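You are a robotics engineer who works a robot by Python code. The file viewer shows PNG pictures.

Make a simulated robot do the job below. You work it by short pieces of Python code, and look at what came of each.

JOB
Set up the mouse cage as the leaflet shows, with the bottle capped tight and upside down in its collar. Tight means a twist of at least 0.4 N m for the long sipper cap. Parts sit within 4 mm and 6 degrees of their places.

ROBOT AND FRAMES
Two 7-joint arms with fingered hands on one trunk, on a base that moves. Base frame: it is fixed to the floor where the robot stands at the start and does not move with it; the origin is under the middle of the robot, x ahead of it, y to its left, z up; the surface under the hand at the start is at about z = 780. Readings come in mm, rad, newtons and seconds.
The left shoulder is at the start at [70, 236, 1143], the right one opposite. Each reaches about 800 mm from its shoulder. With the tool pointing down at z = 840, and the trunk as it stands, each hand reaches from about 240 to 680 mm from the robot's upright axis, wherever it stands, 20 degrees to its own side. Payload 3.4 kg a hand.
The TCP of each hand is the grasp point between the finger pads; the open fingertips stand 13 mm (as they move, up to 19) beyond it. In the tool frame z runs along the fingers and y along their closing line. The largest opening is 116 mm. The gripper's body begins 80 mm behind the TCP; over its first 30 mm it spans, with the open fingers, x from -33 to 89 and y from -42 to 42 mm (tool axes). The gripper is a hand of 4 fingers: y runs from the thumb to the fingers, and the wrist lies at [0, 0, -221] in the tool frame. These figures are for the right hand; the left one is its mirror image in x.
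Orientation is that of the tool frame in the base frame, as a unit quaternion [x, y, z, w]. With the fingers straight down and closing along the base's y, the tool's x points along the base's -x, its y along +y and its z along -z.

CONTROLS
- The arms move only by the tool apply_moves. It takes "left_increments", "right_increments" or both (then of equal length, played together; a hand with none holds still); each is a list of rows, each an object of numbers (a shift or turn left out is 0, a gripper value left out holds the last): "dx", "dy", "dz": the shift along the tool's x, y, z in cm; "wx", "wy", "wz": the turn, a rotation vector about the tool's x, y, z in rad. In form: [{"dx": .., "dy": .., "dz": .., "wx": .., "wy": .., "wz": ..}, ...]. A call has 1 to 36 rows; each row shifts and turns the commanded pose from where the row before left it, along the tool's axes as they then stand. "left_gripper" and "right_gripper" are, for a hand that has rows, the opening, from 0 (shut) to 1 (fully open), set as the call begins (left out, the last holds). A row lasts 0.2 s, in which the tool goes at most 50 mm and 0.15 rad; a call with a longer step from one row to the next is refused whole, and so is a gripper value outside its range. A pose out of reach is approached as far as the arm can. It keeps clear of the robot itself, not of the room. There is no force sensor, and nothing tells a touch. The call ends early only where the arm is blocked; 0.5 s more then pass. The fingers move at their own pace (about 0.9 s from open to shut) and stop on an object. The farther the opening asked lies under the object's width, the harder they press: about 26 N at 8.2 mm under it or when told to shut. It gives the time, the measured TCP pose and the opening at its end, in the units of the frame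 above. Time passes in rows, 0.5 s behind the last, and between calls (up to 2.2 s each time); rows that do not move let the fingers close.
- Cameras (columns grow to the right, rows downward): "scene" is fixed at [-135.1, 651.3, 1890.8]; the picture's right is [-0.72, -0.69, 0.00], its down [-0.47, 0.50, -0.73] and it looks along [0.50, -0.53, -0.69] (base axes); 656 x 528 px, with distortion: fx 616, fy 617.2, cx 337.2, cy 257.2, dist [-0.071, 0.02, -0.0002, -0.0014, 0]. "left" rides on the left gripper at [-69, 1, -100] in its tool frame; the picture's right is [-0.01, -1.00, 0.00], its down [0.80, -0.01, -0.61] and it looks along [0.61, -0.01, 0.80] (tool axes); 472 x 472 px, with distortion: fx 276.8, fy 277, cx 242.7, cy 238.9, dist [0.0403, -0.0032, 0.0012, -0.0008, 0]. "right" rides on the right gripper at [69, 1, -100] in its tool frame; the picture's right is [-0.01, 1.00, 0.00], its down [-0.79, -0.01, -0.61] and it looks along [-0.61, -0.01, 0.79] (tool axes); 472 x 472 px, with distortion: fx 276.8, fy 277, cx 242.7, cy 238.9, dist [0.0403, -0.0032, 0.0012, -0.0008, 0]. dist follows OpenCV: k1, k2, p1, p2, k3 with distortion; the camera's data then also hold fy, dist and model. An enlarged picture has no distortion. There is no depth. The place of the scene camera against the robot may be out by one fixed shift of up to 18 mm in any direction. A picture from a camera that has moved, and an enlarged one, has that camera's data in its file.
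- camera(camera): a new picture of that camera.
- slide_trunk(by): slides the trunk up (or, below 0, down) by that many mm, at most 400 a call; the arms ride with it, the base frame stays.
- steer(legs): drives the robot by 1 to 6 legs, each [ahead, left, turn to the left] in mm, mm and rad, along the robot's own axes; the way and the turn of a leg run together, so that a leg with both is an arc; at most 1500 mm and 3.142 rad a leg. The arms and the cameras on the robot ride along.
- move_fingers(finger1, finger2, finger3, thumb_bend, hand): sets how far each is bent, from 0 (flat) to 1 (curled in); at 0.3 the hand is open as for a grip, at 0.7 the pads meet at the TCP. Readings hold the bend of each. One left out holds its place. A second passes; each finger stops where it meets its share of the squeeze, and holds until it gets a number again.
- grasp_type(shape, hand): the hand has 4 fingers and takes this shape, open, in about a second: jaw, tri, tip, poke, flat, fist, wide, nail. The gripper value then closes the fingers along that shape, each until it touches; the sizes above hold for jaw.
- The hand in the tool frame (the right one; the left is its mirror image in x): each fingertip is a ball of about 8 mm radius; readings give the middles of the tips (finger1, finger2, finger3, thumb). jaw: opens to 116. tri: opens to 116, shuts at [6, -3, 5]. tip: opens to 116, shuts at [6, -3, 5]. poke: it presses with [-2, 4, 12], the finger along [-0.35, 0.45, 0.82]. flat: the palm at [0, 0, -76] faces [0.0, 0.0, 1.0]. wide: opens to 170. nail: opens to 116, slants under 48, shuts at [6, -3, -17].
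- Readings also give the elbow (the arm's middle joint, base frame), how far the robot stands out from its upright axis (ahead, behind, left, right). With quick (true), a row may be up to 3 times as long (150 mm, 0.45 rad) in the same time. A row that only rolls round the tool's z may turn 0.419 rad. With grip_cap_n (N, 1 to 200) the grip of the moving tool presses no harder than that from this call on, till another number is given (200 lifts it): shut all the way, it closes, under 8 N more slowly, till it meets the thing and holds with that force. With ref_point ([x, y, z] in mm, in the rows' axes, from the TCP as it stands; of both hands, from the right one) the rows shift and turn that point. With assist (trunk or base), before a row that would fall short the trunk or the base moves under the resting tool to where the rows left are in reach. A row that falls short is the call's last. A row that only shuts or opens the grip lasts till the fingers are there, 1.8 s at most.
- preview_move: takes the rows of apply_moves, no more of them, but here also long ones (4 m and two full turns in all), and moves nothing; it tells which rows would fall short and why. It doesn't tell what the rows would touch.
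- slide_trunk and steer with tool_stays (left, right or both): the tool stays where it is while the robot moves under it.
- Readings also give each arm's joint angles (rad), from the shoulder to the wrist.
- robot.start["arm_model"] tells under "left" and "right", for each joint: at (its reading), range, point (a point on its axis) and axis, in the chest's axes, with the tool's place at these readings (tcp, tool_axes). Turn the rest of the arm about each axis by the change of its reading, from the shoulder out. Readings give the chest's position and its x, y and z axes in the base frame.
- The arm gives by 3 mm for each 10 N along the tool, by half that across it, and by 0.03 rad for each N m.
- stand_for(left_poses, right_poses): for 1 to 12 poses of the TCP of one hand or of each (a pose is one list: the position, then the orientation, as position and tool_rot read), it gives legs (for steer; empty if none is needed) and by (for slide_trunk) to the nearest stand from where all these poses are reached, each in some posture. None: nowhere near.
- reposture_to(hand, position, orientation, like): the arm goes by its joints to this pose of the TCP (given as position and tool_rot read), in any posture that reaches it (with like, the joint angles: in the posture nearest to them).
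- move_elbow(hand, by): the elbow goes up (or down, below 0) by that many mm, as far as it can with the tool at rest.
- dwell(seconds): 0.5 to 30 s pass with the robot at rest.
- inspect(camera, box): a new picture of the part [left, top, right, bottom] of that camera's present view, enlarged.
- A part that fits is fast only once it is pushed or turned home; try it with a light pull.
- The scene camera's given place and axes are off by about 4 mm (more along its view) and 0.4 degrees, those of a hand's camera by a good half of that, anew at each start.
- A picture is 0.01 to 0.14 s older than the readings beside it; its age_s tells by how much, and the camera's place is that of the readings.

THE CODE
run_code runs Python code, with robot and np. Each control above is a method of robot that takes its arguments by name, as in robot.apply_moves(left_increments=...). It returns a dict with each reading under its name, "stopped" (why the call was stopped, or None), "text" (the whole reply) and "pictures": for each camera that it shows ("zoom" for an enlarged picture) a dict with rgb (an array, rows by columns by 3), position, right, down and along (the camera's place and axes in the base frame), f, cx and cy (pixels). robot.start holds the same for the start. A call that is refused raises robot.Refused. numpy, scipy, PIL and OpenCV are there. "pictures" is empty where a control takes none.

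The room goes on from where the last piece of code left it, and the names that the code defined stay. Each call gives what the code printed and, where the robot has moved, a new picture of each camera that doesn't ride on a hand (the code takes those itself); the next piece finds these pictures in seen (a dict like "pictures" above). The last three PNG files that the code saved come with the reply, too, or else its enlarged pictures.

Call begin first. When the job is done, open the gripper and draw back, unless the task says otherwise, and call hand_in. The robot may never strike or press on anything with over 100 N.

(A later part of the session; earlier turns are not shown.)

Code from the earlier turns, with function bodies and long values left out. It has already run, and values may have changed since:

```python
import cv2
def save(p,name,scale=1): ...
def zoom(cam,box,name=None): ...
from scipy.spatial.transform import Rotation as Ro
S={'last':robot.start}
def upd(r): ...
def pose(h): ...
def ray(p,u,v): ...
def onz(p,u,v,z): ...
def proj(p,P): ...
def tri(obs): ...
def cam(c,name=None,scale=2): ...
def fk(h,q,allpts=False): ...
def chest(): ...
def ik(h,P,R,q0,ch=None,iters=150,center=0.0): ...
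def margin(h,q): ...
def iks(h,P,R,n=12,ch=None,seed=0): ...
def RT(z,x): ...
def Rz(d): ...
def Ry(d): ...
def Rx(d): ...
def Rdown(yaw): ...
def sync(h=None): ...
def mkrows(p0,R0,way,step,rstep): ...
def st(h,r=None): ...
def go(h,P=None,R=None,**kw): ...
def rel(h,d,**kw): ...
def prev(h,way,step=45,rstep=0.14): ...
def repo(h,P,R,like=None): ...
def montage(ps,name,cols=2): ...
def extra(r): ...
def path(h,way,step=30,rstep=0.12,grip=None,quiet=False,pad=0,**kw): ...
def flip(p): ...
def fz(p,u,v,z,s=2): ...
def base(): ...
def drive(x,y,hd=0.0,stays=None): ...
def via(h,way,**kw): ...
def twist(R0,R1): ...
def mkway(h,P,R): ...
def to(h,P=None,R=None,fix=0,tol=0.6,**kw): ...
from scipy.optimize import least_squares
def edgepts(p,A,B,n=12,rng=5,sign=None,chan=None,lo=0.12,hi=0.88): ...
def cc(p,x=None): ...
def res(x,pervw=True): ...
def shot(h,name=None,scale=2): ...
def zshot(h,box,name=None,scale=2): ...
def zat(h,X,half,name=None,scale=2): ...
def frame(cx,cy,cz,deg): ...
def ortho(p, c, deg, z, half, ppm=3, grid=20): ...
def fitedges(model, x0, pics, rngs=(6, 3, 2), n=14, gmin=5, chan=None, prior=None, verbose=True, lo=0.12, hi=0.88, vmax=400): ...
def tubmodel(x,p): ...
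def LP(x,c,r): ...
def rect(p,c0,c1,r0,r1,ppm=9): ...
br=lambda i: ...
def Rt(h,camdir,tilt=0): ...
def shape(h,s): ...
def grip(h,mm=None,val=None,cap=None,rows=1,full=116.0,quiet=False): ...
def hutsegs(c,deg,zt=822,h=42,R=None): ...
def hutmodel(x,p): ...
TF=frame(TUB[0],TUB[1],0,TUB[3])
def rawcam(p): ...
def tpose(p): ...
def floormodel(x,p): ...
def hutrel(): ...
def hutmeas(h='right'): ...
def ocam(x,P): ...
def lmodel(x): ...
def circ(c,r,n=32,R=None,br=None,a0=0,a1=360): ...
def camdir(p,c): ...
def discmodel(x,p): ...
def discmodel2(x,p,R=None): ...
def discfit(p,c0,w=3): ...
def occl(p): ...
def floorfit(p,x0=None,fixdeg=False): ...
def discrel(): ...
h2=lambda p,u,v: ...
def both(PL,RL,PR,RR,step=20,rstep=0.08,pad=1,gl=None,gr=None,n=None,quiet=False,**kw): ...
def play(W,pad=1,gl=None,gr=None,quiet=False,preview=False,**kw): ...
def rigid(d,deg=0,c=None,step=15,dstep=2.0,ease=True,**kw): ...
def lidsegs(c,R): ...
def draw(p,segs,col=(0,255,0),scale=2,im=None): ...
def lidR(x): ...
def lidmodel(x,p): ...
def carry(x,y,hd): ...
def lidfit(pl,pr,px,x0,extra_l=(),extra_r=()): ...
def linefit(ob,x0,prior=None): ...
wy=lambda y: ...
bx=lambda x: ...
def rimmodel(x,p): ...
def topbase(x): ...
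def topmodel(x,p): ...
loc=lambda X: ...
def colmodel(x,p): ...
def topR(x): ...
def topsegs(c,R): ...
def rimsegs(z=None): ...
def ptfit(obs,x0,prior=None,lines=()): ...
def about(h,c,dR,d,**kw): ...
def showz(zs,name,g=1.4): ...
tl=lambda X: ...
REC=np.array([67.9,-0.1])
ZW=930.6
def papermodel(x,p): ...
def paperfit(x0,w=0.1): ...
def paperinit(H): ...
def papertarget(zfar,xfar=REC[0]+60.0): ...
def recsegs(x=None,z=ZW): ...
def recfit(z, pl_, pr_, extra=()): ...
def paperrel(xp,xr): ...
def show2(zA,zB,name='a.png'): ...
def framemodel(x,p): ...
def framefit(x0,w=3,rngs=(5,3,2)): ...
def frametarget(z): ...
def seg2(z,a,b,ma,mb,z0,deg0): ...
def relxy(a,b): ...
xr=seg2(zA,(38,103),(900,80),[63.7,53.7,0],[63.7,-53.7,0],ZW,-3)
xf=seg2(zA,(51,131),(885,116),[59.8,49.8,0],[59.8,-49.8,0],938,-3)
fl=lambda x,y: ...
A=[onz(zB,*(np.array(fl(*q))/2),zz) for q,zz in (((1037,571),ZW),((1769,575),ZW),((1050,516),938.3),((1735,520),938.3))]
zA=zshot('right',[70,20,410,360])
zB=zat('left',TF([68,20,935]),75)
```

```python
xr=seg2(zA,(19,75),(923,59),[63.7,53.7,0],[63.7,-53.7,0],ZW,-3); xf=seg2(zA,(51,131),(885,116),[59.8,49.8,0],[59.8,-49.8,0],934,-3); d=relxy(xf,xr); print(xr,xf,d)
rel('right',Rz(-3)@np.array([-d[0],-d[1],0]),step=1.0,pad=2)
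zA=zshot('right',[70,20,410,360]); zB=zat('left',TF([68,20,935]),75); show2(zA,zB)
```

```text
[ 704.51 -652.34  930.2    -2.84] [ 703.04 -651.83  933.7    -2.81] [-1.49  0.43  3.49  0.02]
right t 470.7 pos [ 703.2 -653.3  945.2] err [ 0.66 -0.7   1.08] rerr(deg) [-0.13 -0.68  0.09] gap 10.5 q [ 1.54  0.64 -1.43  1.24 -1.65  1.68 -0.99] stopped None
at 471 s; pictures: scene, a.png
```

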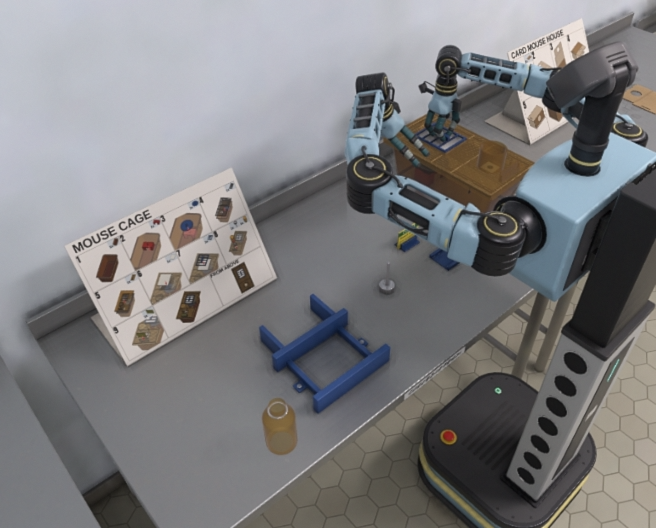

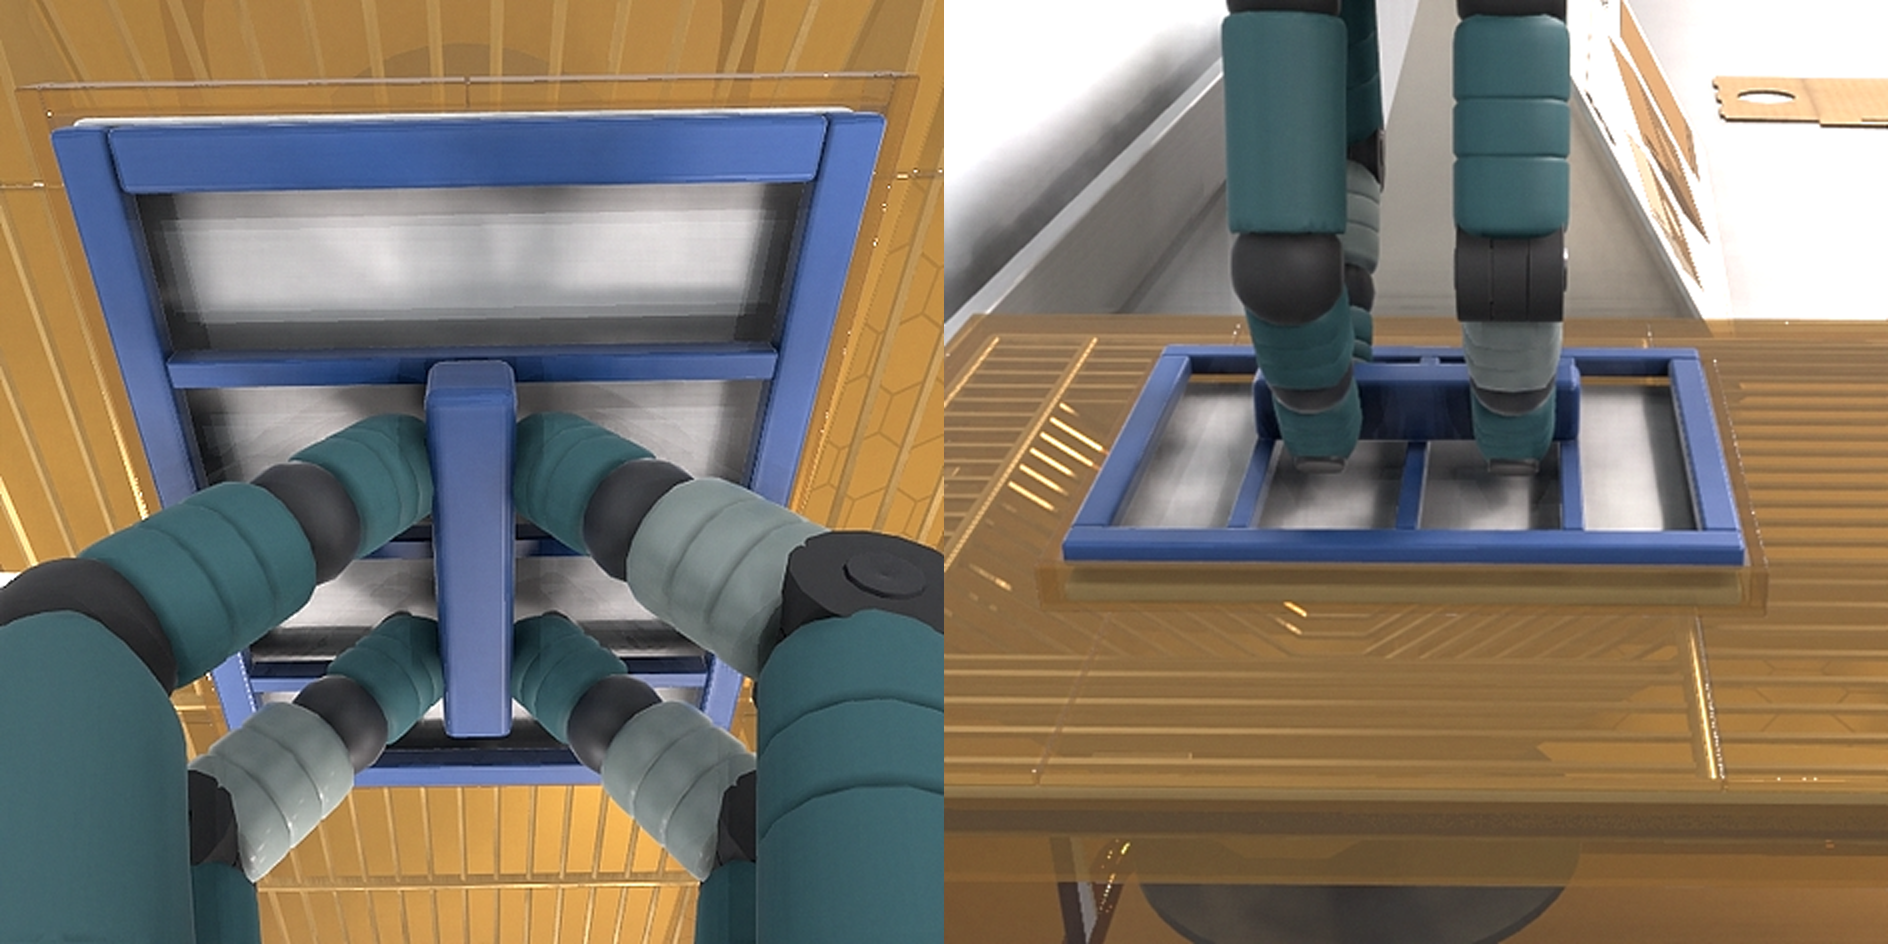

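```python
print(pose('right')); print(pose('left')); print(base())
zA=zshot('right',[70,20,410,360]); zB=zat('left',TF([68,20,935]),75); show2(zA,zB)
```

```text
(array([ 703.2, -653.3,  945.2]), array([[ 1.  , -0.05,  0.  ],
       [-0.05, -1.  , -0.01],
       [ 0.  ,  0.01, -1.  ]]))
(array([ 693.3, -431.4, 1008.5]), array([[-0.05, -1.  , -0.02],
       [-0.9 ,  0.05, -0.42],
       [ 0.42, -0.  , -0.91]]))
[ 142.   -382.2    -0.07]
at 471 s; pictures: a.png
```

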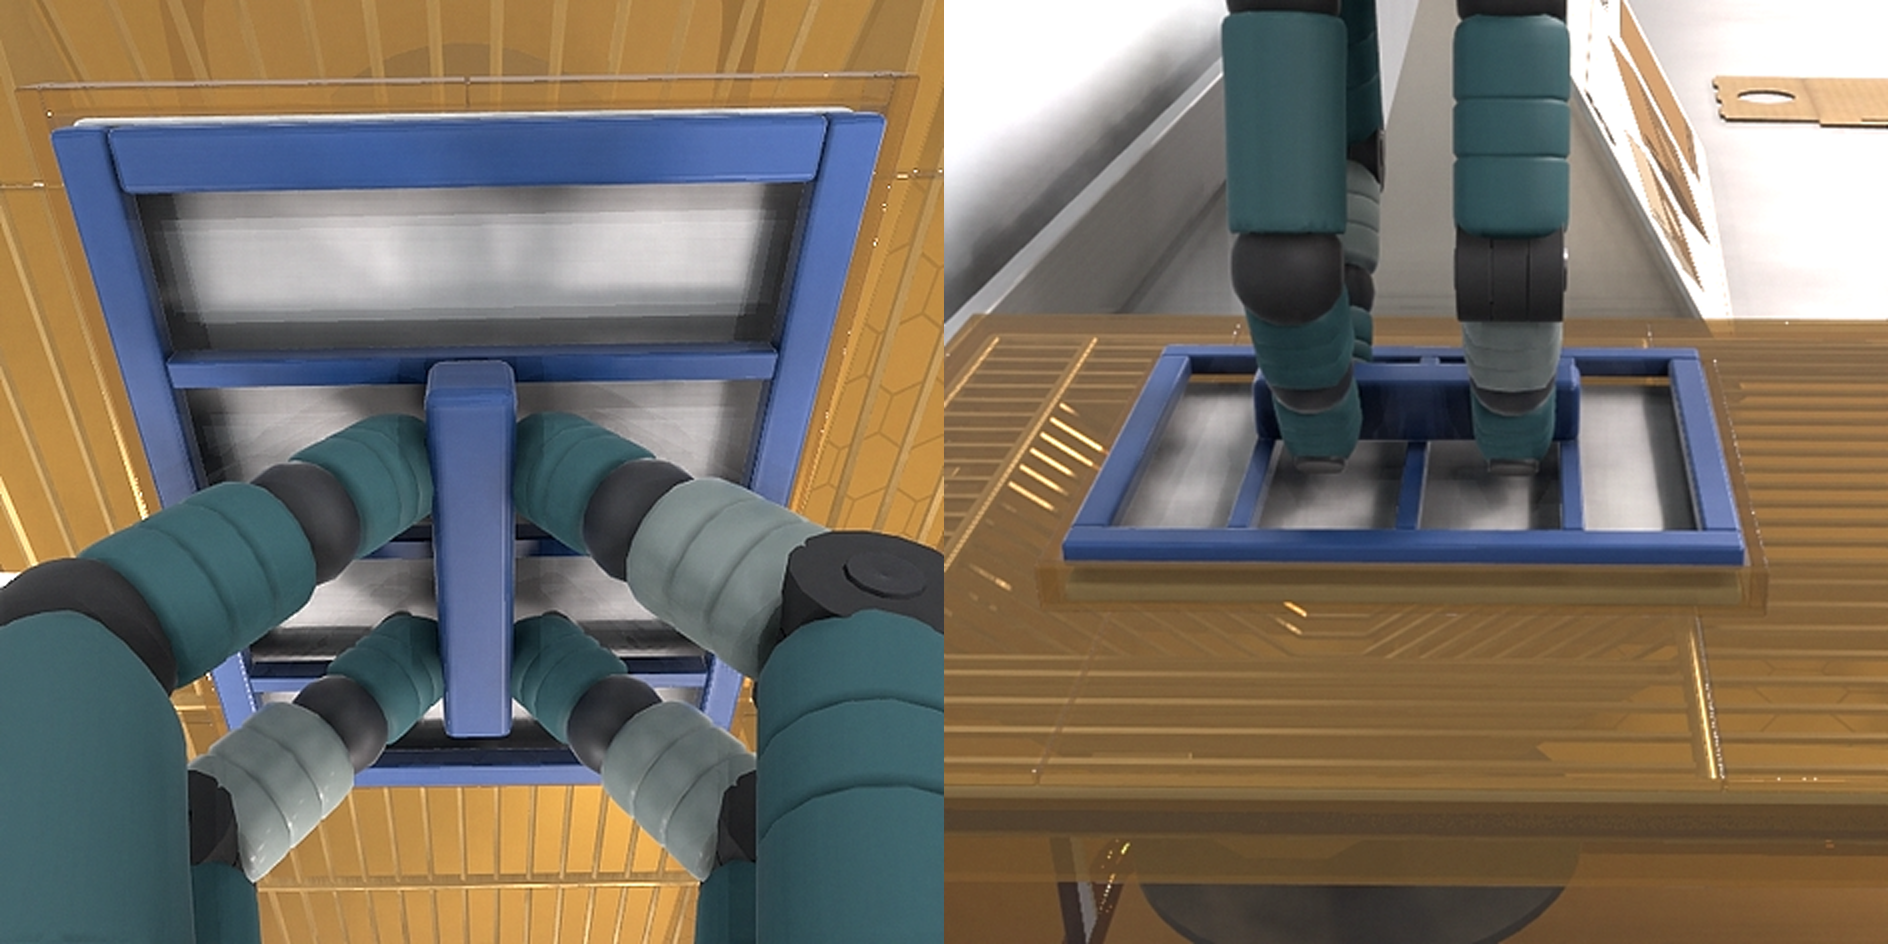

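```python
sync('right')
rel('right',[0,0,-2],step=1,pad=1)
rel('right',[0,0,-2],step=1,pad=1)
zA=zshot('right',[70,20,410,360]); zB=zat('left',TF([68,20,935]),75); show2(zA,zB)
```

```text
right t 471.8 pos [ 702.  -651.7  942.5] err [-1.2  1.6 -0.7] rerr(deg) [ 0.   -0.   -0.11] gap 10.5 q [ 1.54  0.64 -1.43  1.24 -1.65  1.68 -0.99] stopped None
right t 472.4 pos [ 702.1 -652.7  940.8] err [-1.1  0.6 -0.4] rerr(deg) [0. 0. 0.] gap 10.5 q [ 1.53  0.64 -1.43  1.24 -1.65  1.68 -0.99] stopped None
at 472 s; pictures: scene, a.png
```

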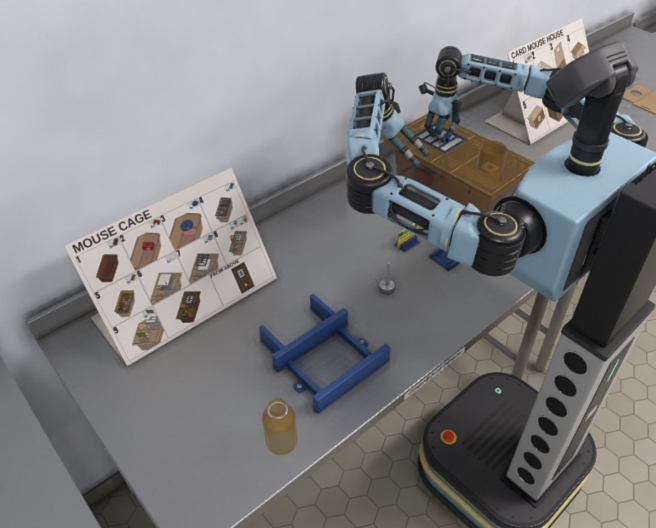

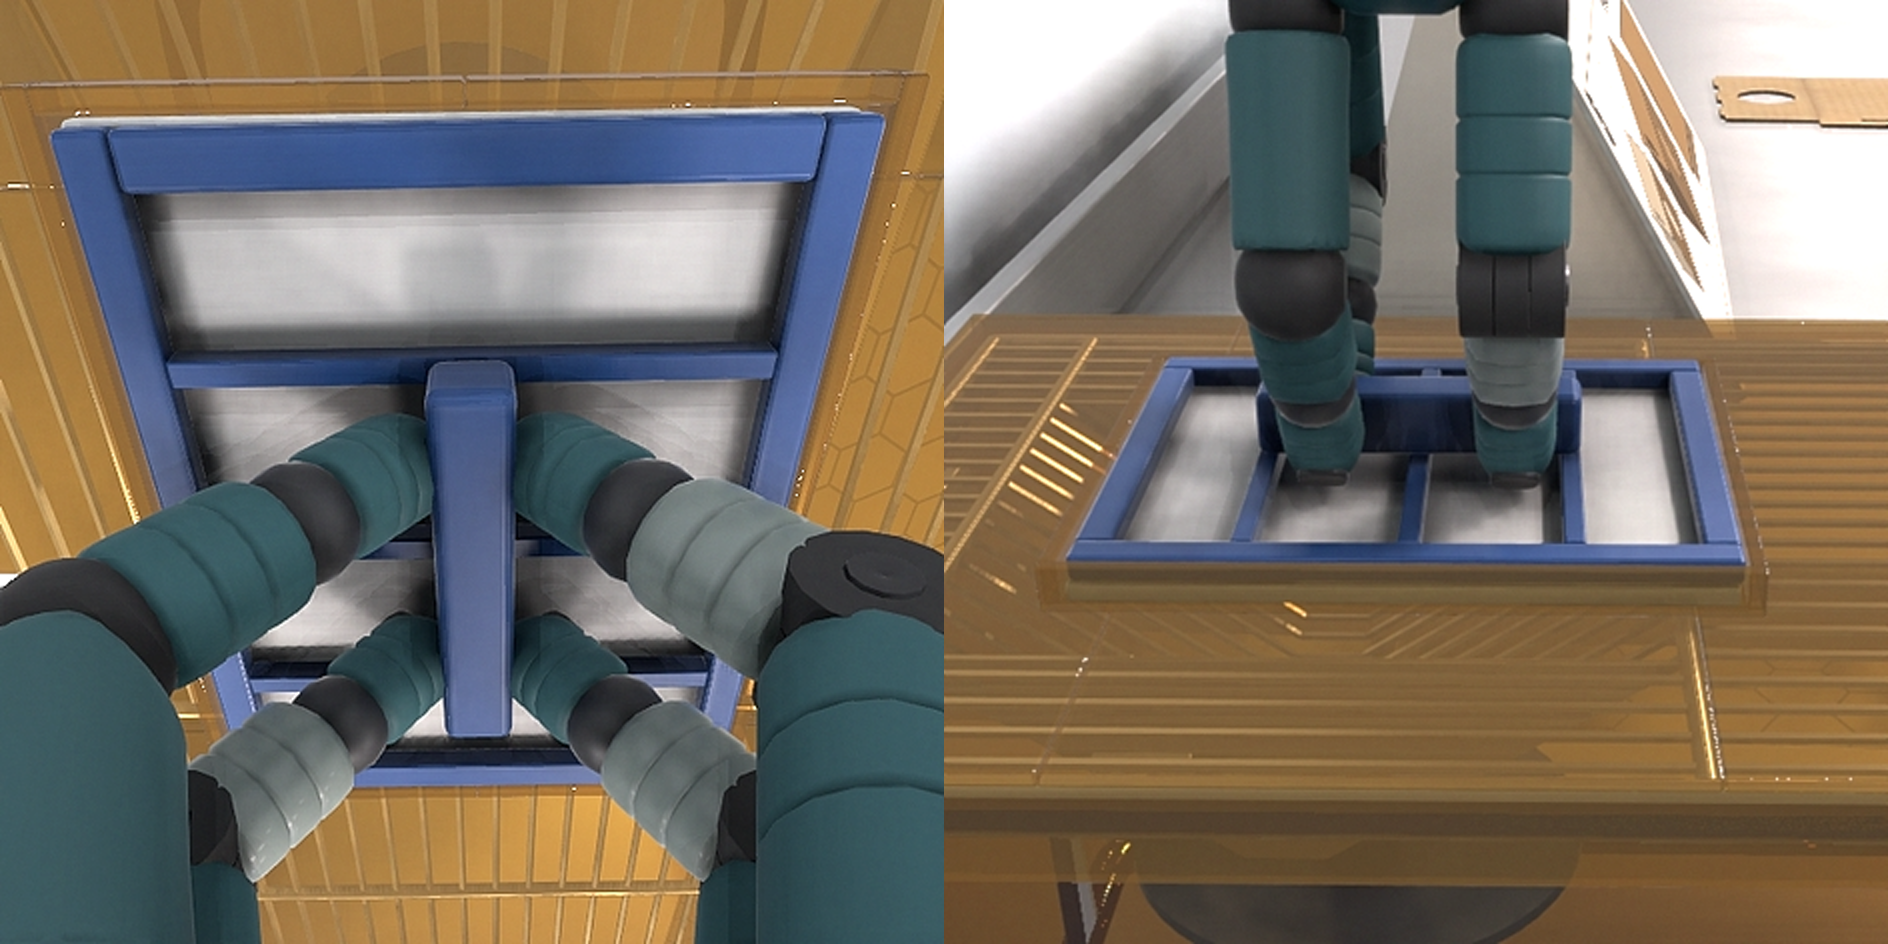

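```python
ims=[]
for k in range(3):
    rel('right',[0,0,-1.5],step=1,pad=1)
    zB=zat('left',TF([68,20,935]),75); ims.append(np.clip(flip(zB)*1.4,0,255).astype(np.uint8))
zA=zshot('right',[70,20,410,360]); show2(zA,zB)
montage([cv2.resize(i[150:330],None,fx=1.4,fy=1.4) for i in ims],'b.png')
```

```text
right t 473.2 pos [ 702.3 -652.3  941. ] err [-0.9  1.   1.3] rerr(deg) [ 0.   -0.   -0.11] gap 10.5 q [ 1.53  0.63 -1.43  1.23 -1.65  1.68 -0.99] stopped None
right t 473.9 pos [ 702.4 -652.3  940.9] err [-0.8  1.   2.7] rerr(deg) [-0.   -0.12 -0.11] gap 10.6 q [ 1.53  0.63 -1.43  1.23 -1.65  1.67 -0.99] stopped None
right t 474.5 pos [ 702.4 -652.2  940.7] err [-0.8  1.1  4. ] rerr(deg) [-0.   -0.12 -0.11] gap 10.6 q [ 1.53  0.63 -1.43  1.23 -1.65  1.67 -0.99] stopped None
at 475 s; pictures: scene, a.png, b.png
```

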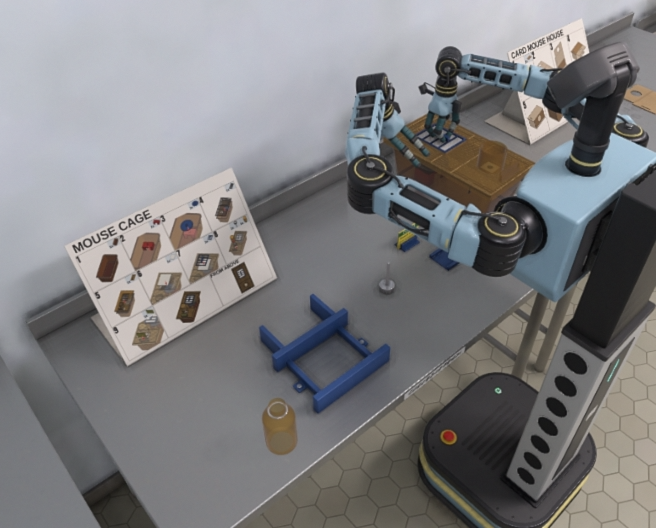

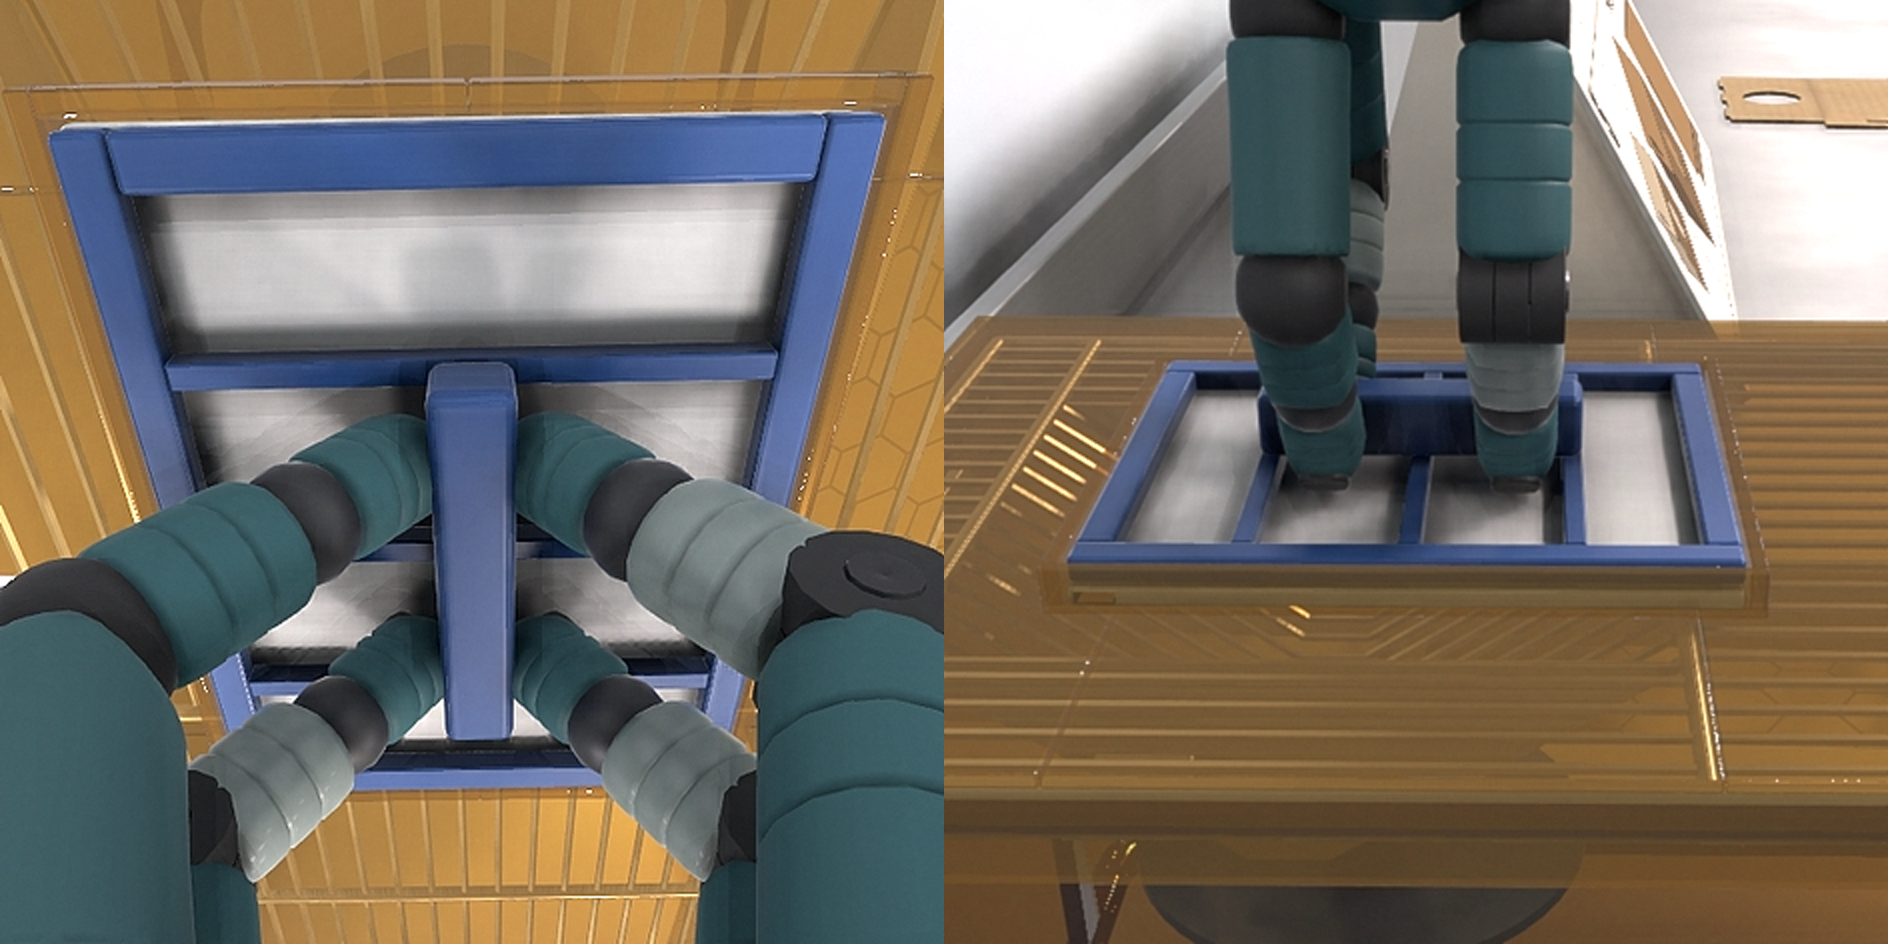

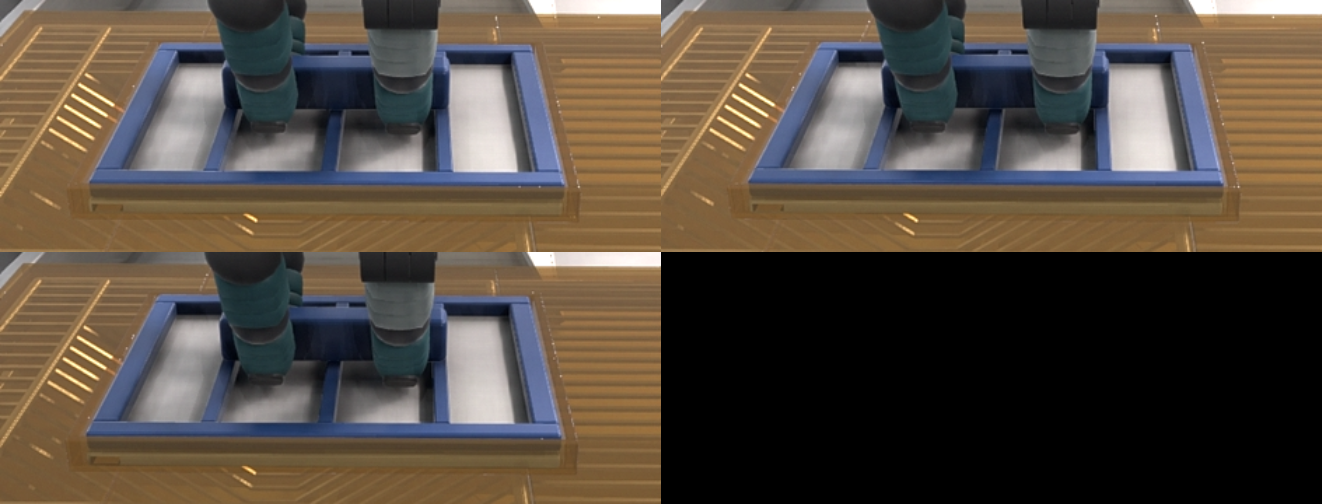

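```python
rel('right',[0,0,-2],step=1,pad=1)
rel('right',[0,0,6],step=2,pad=1)
rel('right',[0,0,1.5],step=1,pad=1)
zB1=zat('left',TF([68,20,935]),75)
rel('right',[0,0,-3.5],step=1,pad=1)
zB2=zat('left',TF([68,20,935]),75)
montage([cv2.resize(np.clip(flip(z)*1.4,0,255).astype(np.uint8)[150:330],None,fx=2,fy=2) for z in (zB1,zB2)],'b.png')
```

```text
right t 475.2 pos [ 702.3 -652.2  940.6] err [-0.9  1.1  5.9] rerr(deg) [-0.12 -0.11 -0.11] gap 10.6 q [ 1.53  0.63 -1.43  1.23 -1.65  1.67 -0.99] stopped None
right t 476.2 pos [ 702.5 -652.2  941.1] err [-0.7  1.1  0.4] rerr(deg) [ 0.    0.11 -0.12] gap 10.6 q [ 1.53  0.63 -1.43  1.23 -1.65  1.68 -0.99] stopped None
right t 476.9 pos [ 704.4 -653.9  942. ] err [ 1.2 -0.6 -0.2] rerr(deg) [ 0.    0.11 -0.12] gap 10.6 q [ 1.54  0.63 -1.43  1.23 -1.65  1.68 -0.99] stopped None
right t 478.0 pos [ 704.3 -654.   941.8] err [ 1.1 -0.7  3.1] rerr(deg) [ 0.    0.11 -0.12] gap 10.6 q [ 1.53  0.64 -1.43  1.23 -1.65  1.68 -0.99] stopped None
at 478 s; pictures: scene, b.png
```

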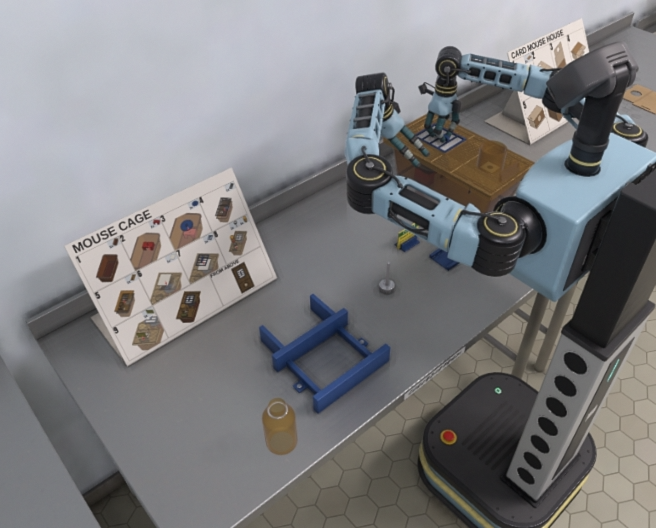

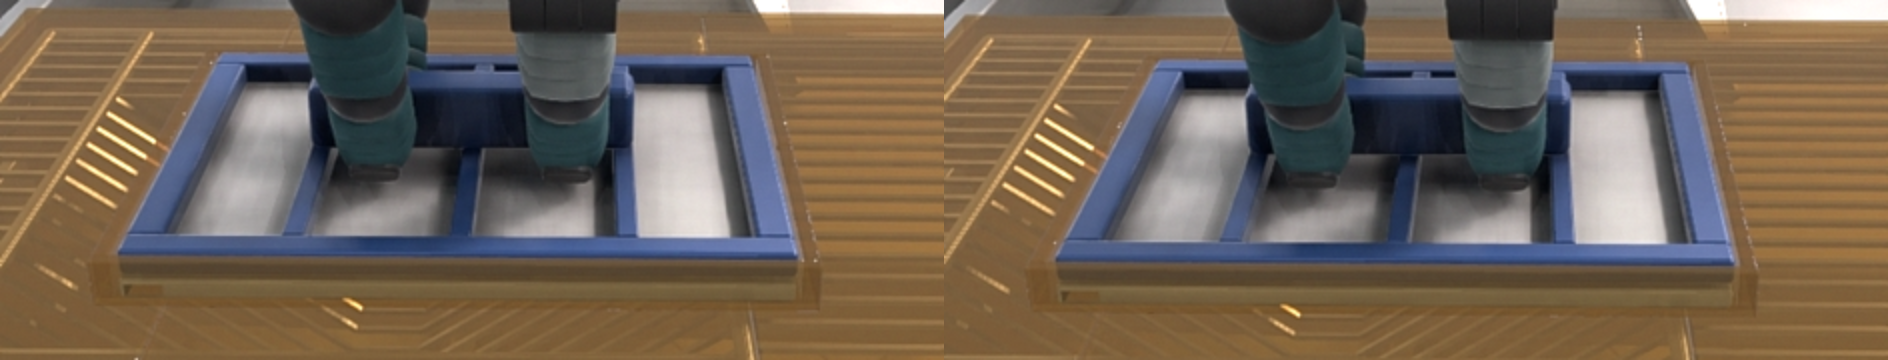

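```python
z1=zat('left',TF([125,50,927]),22); z2=zat('left',TF([10,50,927]),22); z3=zat('left',TF([110,-48,927]),22); z4=zat('left',TF([20,-48,927]),22)
montage([cv2.resize(np.clip(flip(z)*1.6,0,255).astype(np.uint8),None,fx=2,fy=2,interpolation=cv2.INTER_CUBIC) for z in (z1,z2,z3,z4)],'b.png')
print(z1['position'], tl(z1['position']))
```

```text
[ 698.05 -327.35 1068.77] [  45.62  323.37 1068.77]
at 478 s; pictures: b.png
```

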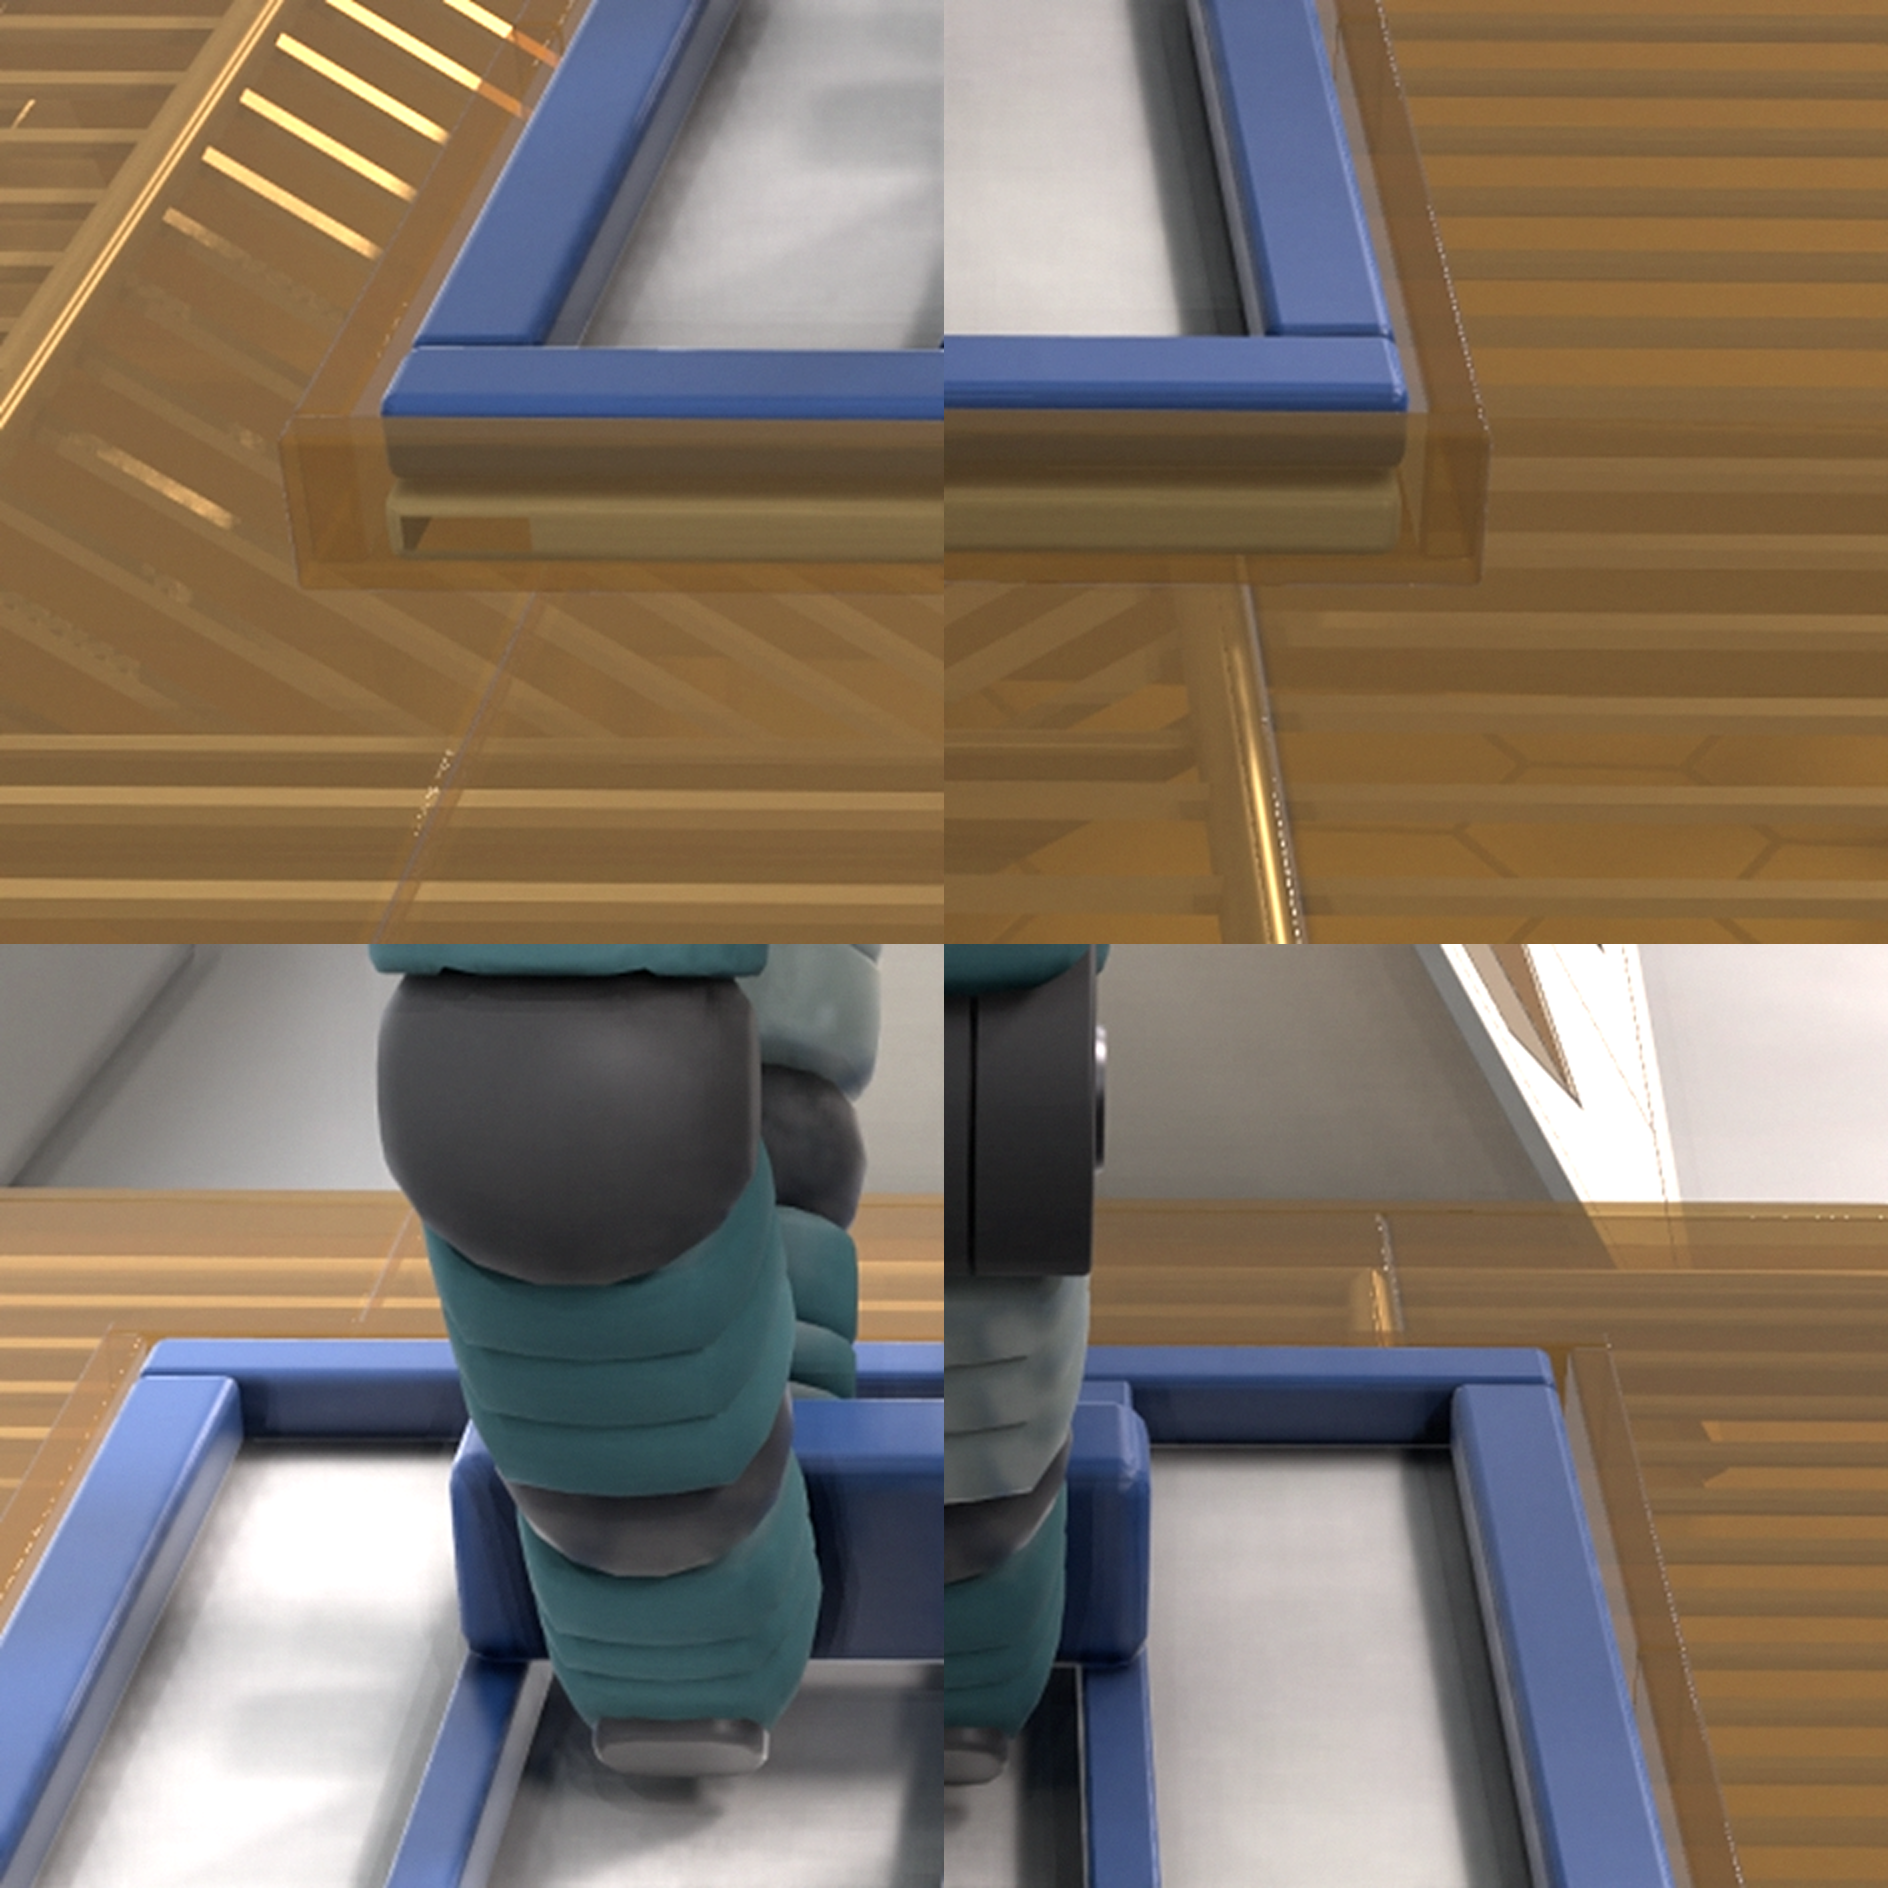

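```python
print(S['last']['right_fingertips'])
rel('right',[0,0,2.5],step=2,pad=0)
grip('right',24,rows=2)
rel('right',[0,0,30],step=10,pad=1)
za=[zat('left',TF([125,50,927]),22),zat('left',TF([10,50,927]),22)]
grip('right',0,cap=8,rows=4)
zA=zshot('right',[70,20,410,360]); zB=zat('left',TF([68,20,935]),75); show2(zA,zB)
montage([cv2.resize(np.clip(flip(z)*1.6,0,255).astype(np.uint8),None,fx=2,fy=2,interpolation=cv2.INTER_CUBIC) for z in za],'b.png')
```

```text
[[18.6, 10.5, 4.1], [-18.6, 10.3, 3.5], [-18.6, -10.6, 3.8], [18.7, -11.8, 4.2]]
right t 478.5 pos [ 704.3 -654.   941.8] err [ 1.1 -0.7  0.6] rerr(deg) [ 0.    0.11 -0.12] gap 10.6 q [ 1.53  0.63 -1.43  1.23 -1.65  1.68 -0.99] stopped None
right gap 23.6 bend [0.62, 0.62, 0.62, 0.62] tips [[18.9, 20.1, 4.9], [-18.6, 20.5, 5.0], [-18.6, -19.4, 4.9], [19.6, -20.0, 5.3]] pos [705.2, -652.7, 941.2] {} None
right t 480.9 pos [ 704.4 -653.4  970.7] err [ 1.2 -0.1 -0.5] rerr(deg) [ 0.    0.11 -0.12] gap 23.2 q [ 1.58  0.62 -1.41  1.22 -1.63  1.73 -0.99] stopped None
right gap 0.0 bend [0.7, 0.72, 0.71, 0.7] tips [[20.5, 7.2, 3.6], [-18.7, 3.2, 3.6], [-19.8, -6.8, 4.4], [18.0, -4.8, 4.3]] pos [704.4, -653.5, 970.6] {} None
at 483 s; pictures: scene, a.png, b.png
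```

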